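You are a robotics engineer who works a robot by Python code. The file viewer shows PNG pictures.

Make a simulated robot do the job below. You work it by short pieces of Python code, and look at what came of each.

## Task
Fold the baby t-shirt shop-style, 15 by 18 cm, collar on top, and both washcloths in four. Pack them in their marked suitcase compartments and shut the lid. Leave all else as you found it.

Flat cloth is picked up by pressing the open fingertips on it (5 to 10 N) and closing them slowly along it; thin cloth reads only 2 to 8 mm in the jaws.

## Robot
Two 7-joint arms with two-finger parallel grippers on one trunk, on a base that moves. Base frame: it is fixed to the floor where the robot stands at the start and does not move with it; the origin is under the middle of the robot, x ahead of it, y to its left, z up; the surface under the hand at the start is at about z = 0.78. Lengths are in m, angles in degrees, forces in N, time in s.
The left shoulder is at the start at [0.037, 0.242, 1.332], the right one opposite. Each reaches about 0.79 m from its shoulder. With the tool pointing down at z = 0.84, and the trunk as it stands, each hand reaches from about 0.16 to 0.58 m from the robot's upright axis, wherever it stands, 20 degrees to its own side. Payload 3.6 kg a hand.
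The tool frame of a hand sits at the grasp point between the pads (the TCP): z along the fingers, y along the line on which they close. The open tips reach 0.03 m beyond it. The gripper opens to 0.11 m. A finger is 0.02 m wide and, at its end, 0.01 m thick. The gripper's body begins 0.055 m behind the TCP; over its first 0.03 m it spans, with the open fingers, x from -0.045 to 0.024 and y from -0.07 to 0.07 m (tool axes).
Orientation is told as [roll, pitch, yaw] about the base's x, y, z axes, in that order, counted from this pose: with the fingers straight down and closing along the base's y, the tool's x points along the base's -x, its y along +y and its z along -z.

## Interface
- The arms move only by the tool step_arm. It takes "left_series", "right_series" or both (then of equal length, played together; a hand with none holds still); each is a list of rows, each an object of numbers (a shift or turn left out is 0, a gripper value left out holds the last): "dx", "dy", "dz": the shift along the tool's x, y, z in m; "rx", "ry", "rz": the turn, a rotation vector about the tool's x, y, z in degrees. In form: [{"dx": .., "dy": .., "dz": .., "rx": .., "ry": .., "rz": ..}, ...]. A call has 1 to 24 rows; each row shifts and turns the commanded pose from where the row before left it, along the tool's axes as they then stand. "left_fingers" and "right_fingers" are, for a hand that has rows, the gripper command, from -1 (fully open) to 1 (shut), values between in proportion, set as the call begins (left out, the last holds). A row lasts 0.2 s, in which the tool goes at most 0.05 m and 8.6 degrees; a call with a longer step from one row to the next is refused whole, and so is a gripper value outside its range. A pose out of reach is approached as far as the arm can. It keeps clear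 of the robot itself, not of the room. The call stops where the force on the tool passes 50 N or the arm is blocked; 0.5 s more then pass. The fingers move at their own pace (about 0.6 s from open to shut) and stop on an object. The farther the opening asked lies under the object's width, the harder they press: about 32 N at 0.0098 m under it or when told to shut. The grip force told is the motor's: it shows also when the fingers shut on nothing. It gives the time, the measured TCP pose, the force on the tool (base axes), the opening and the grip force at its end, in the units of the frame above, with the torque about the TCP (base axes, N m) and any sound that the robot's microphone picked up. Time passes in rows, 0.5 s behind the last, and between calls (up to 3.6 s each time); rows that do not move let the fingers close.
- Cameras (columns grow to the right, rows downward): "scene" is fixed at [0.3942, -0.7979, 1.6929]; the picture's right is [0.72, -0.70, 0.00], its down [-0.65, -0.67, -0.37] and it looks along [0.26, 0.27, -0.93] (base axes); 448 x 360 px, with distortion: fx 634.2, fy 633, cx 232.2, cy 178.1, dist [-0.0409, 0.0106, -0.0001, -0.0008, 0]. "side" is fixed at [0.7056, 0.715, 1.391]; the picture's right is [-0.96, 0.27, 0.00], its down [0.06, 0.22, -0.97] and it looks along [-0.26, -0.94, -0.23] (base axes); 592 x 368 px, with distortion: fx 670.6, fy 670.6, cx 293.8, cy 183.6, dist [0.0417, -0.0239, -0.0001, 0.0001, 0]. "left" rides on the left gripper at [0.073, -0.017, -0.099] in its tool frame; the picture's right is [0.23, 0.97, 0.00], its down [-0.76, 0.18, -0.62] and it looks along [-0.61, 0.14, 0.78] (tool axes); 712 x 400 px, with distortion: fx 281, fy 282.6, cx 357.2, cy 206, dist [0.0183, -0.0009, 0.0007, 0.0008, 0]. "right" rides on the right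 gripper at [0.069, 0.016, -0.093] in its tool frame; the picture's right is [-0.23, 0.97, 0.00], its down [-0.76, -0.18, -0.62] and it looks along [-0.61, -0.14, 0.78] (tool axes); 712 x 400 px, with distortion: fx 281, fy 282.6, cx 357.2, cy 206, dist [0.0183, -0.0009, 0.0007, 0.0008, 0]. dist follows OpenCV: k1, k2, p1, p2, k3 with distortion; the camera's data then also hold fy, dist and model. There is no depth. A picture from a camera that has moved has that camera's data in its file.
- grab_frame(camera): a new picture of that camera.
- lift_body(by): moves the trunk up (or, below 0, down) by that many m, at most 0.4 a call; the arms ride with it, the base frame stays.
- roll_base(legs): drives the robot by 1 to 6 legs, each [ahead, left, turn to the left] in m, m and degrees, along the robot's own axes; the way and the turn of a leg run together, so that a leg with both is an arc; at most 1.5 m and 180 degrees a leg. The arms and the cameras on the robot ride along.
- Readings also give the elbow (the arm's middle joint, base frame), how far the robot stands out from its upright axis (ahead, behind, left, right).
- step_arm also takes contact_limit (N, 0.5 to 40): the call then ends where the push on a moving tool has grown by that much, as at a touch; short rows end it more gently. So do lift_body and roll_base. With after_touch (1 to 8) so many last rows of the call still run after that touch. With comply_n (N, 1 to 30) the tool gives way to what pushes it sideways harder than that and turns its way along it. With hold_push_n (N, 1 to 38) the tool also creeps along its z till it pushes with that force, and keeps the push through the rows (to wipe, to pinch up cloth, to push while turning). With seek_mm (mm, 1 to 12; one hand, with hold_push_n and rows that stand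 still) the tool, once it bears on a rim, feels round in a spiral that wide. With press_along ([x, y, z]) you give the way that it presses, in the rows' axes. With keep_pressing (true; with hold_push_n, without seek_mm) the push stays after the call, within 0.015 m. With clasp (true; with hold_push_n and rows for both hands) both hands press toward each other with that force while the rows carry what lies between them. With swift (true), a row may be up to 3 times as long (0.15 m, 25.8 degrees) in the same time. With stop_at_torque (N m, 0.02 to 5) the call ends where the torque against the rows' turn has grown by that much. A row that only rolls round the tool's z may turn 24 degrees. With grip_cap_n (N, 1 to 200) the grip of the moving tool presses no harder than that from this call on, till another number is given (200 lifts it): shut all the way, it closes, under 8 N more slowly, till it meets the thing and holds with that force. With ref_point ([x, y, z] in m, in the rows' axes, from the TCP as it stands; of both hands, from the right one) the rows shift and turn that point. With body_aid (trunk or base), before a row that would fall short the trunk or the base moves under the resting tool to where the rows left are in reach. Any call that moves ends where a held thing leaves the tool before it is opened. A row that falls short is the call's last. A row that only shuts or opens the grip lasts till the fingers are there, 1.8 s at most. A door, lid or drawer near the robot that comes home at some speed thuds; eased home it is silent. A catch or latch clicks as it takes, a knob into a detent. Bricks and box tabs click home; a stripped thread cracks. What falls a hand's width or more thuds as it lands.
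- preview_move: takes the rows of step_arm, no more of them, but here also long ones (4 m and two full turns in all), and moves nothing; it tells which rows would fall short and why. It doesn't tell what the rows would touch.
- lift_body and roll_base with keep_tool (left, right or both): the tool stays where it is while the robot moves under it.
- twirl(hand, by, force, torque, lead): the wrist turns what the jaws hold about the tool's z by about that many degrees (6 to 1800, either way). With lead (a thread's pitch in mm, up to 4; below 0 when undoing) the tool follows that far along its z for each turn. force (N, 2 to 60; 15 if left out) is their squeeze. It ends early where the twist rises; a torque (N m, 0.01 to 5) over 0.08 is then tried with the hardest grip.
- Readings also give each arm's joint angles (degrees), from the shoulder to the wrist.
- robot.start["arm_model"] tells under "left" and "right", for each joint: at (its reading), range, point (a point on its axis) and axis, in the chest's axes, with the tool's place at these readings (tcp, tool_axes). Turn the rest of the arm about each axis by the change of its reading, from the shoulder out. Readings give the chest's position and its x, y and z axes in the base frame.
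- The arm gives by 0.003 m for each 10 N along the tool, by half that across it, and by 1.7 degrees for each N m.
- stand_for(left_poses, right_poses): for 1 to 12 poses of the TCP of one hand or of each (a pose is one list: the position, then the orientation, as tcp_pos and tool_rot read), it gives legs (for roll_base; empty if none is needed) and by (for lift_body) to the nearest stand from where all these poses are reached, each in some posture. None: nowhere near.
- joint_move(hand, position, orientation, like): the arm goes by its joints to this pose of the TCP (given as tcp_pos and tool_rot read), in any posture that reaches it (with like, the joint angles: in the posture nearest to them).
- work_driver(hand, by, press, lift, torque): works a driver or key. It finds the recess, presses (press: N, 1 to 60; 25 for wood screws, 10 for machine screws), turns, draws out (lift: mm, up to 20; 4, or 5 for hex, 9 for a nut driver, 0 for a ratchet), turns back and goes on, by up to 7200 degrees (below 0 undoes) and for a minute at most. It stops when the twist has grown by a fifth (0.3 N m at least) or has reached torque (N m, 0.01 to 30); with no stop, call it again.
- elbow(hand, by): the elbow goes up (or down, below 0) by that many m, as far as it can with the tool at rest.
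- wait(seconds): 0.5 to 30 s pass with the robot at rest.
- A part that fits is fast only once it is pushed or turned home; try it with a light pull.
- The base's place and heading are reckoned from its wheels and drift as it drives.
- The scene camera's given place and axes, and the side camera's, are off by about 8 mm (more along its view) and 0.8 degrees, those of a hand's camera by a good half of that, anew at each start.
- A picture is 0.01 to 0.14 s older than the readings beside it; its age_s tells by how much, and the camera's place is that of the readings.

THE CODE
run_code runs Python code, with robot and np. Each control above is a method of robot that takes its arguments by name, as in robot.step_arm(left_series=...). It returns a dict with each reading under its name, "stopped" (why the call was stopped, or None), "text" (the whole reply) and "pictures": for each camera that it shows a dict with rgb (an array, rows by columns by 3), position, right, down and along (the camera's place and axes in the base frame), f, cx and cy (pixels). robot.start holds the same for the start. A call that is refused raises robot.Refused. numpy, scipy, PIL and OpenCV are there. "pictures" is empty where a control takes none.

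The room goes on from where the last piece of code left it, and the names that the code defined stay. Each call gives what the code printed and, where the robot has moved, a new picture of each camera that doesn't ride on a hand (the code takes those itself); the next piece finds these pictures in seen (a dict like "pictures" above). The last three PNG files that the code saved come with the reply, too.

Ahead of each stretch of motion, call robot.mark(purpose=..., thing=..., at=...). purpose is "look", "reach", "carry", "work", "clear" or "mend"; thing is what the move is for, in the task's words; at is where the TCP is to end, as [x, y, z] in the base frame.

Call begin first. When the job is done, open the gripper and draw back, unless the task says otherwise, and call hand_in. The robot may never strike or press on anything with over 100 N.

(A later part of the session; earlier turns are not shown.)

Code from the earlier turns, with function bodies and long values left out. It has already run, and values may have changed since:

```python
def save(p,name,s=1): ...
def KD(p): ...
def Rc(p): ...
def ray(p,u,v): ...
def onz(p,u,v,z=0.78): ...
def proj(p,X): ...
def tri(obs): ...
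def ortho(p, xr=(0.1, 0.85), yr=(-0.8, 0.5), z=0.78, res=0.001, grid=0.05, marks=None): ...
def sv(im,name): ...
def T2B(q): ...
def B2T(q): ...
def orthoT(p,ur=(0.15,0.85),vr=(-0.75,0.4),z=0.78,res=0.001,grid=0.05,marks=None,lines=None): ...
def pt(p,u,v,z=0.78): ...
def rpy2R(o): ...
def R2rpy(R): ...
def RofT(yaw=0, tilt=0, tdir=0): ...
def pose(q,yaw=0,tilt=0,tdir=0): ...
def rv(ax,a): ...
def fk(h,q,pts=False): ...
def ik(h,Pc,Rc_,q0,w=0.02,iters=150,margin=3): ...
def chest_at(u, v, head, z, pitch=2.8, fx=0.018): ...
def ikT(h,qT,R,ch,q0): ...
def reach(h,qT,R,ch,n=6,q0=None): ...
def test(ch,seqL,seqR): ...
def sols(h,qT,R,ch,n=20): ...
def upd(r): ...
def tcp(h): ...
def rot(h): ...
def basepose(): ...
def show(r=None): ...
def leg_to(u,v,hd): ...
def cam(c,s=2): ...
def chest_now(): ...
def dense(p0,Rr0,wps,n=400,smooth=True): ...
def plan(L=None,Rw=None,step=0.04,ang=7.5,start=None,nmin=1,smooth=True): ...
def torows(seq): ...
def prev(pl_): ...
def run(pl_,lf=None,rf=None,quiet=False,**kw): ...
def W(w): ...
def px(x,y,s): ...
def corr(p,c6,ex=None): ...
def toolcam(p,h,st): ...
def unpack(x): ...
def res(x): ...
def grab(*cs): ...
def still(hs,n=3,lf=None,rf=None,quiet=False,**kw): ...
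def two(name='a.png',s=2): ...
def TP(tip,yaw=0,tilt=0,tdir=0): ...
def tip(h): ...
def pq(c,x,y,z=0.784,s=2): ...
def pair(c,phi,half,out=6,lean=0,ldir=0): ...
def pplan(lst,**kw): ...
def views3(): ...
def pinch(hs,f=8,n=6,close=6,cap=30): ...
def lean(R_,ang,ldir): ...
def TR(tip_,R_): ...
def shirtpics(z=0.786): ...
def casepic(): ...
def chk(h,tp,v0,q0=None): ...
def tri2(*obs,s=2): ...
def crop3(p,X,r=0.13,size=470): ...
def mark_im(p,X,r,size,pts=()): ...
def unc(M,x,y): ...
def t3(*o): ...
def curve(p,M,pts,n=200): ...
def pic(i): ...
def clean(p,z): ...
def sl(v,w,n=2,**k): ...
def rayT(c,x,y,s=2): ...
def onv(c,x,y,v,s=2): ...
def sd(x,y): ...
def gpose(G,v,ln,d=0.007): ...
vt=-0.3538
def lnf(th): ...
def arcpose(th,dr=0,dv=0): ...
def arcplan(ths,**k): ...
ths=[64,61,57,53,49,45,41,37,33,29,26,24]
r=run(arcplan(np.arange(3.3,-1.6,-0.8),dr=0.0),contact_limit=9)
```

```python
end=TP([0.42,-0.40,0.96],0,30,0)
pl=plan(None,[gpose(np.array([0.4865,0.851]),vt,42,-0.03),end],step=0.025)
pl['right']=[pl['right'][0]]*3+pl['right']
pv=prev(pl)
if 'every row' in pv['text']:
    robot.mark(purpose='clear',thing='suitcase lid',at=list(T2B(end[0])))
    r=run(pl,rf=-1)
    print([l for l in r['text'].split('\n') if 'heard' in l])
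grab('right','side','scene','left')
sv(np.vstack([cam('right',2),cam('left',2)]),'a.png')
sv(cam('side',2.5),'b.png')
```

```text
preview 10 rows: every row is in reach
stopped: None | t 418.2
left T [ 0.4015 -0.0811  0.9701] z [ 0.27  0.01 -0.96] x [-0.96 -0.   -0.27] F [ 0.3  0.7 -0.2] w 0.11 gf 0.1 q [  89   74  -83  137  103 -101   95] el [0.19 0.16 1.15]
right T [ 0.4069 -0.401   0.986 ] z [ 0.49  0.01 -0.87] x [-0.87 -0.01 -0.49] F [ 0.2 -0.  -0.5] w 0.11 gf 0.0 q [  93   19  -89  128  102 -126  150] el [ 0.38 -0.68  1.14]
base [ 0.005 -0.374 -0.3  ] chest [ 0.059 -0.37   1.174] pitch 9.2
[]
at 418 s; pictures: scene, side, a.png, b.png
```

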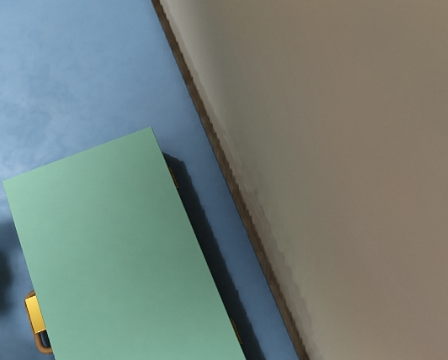

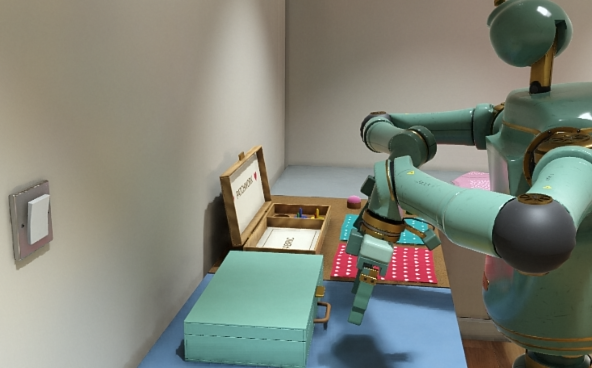

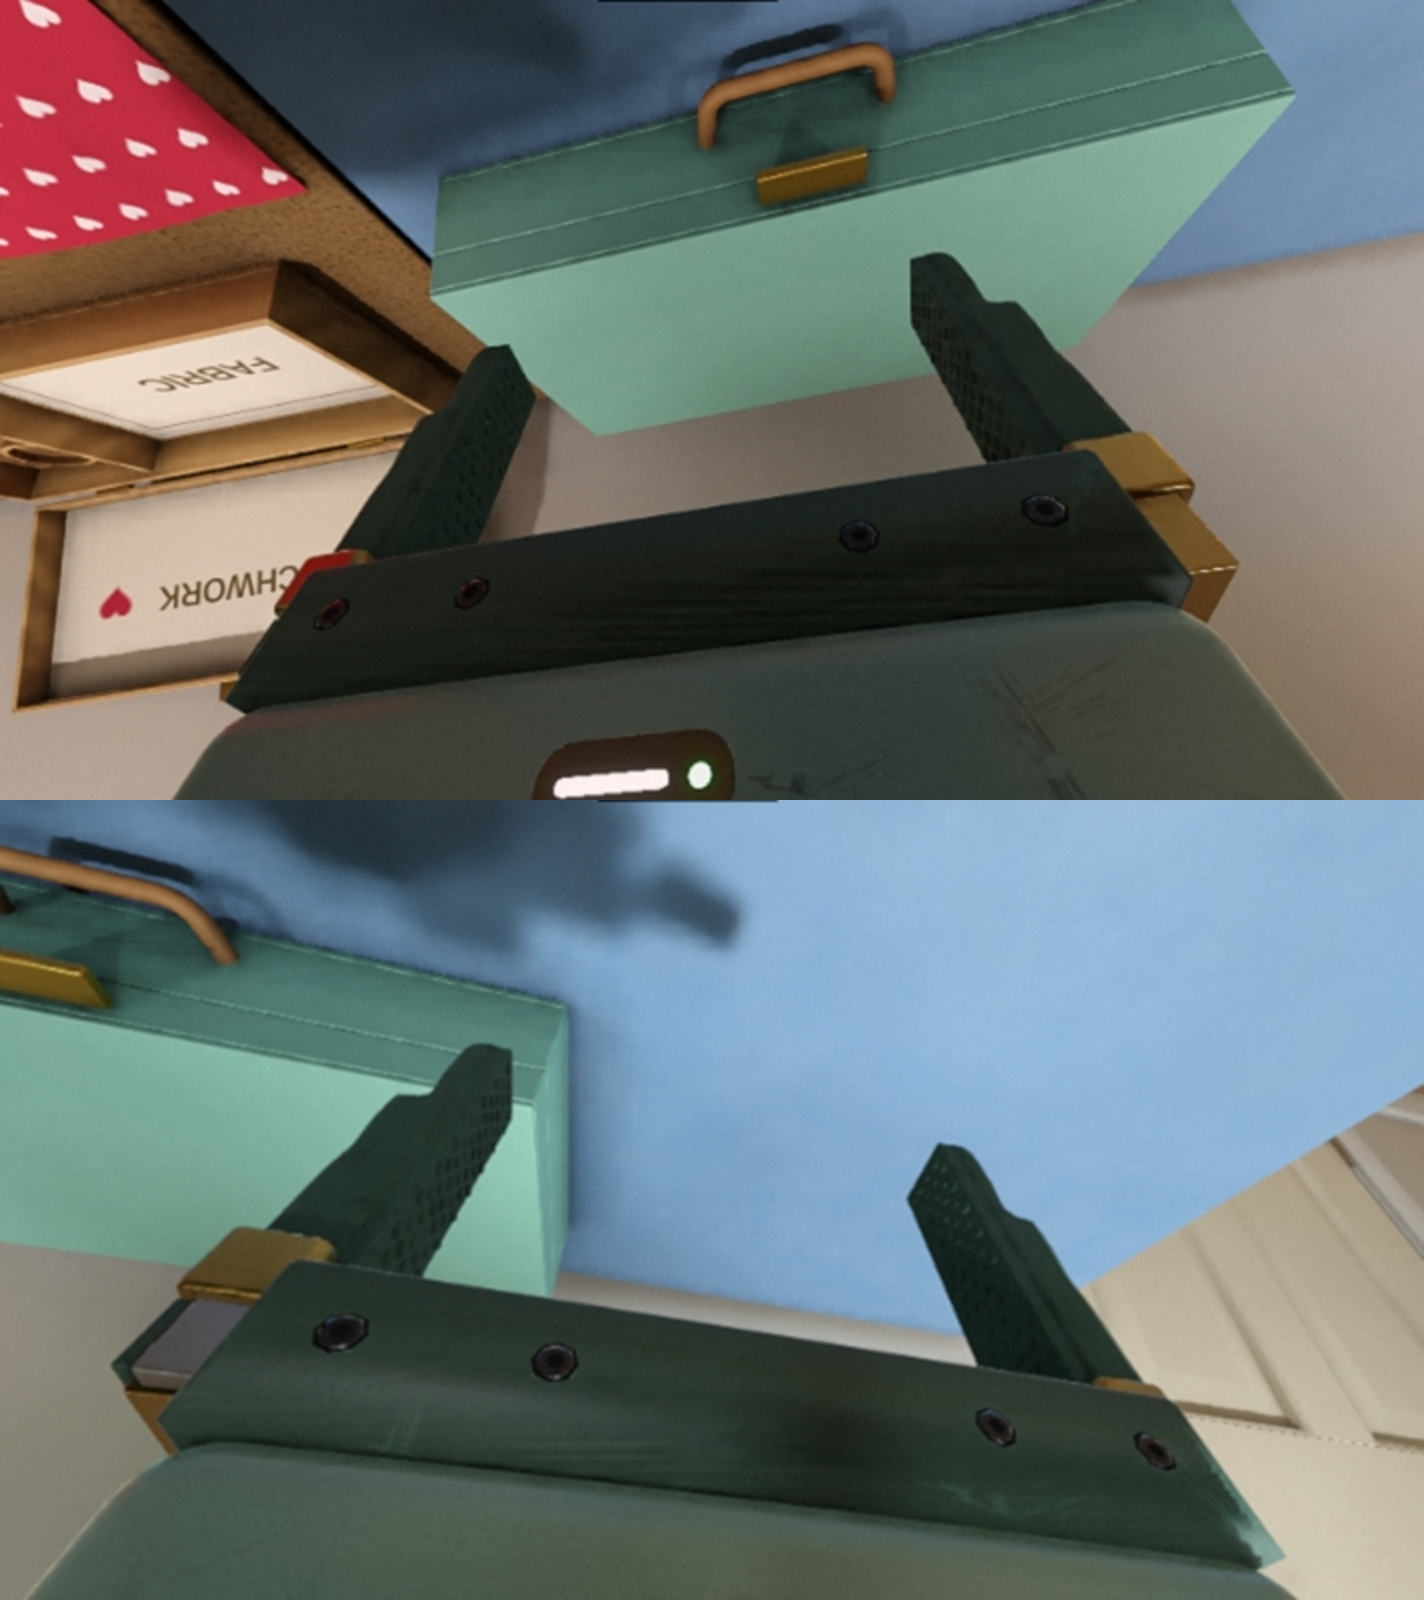

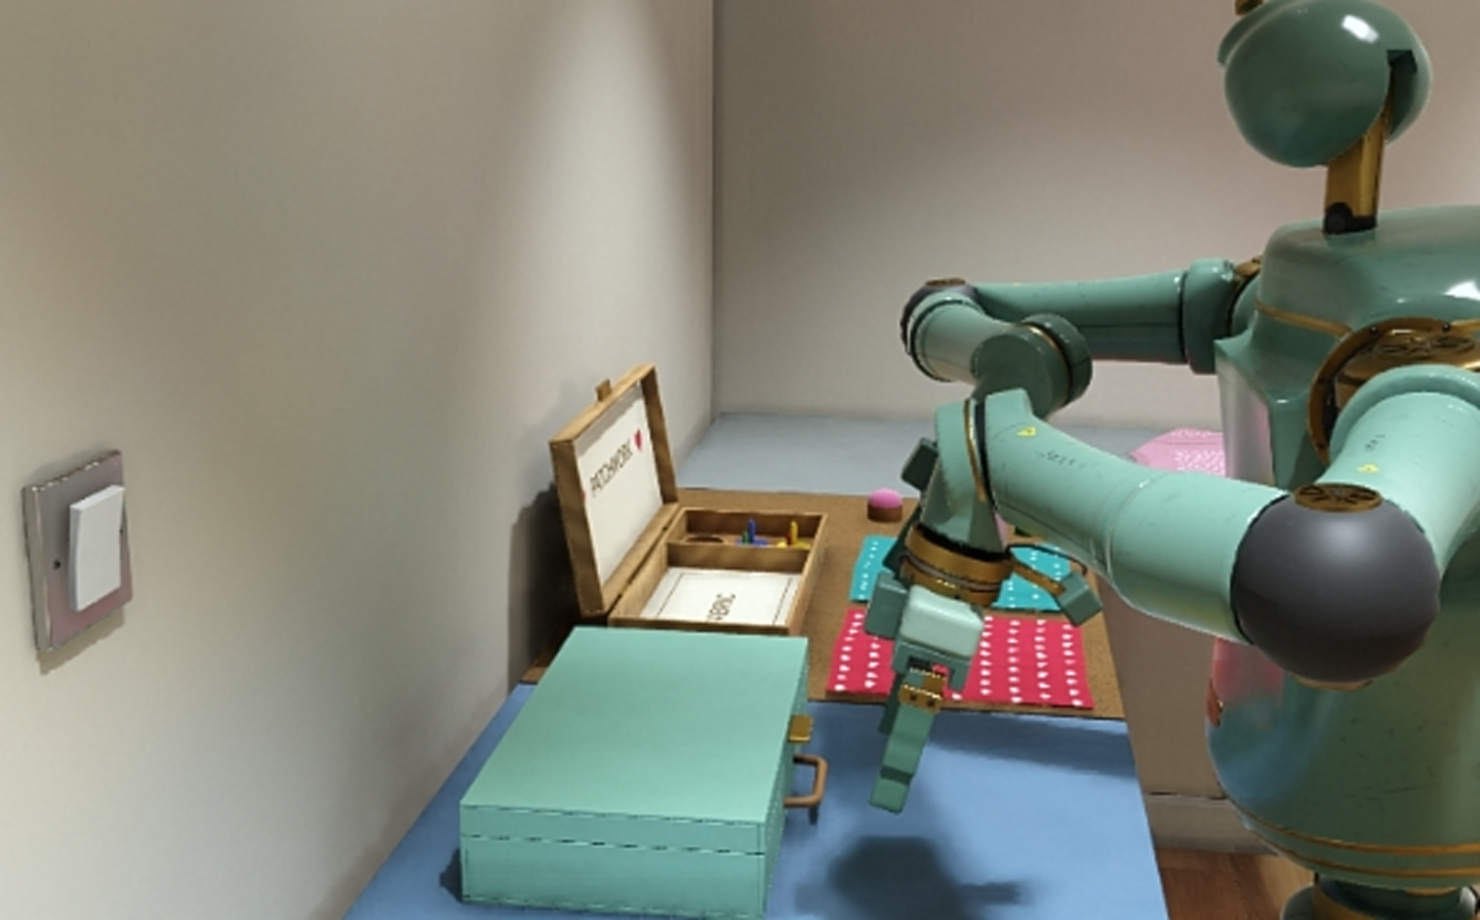

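Request:
hand_in()

```text
Handed in.
```

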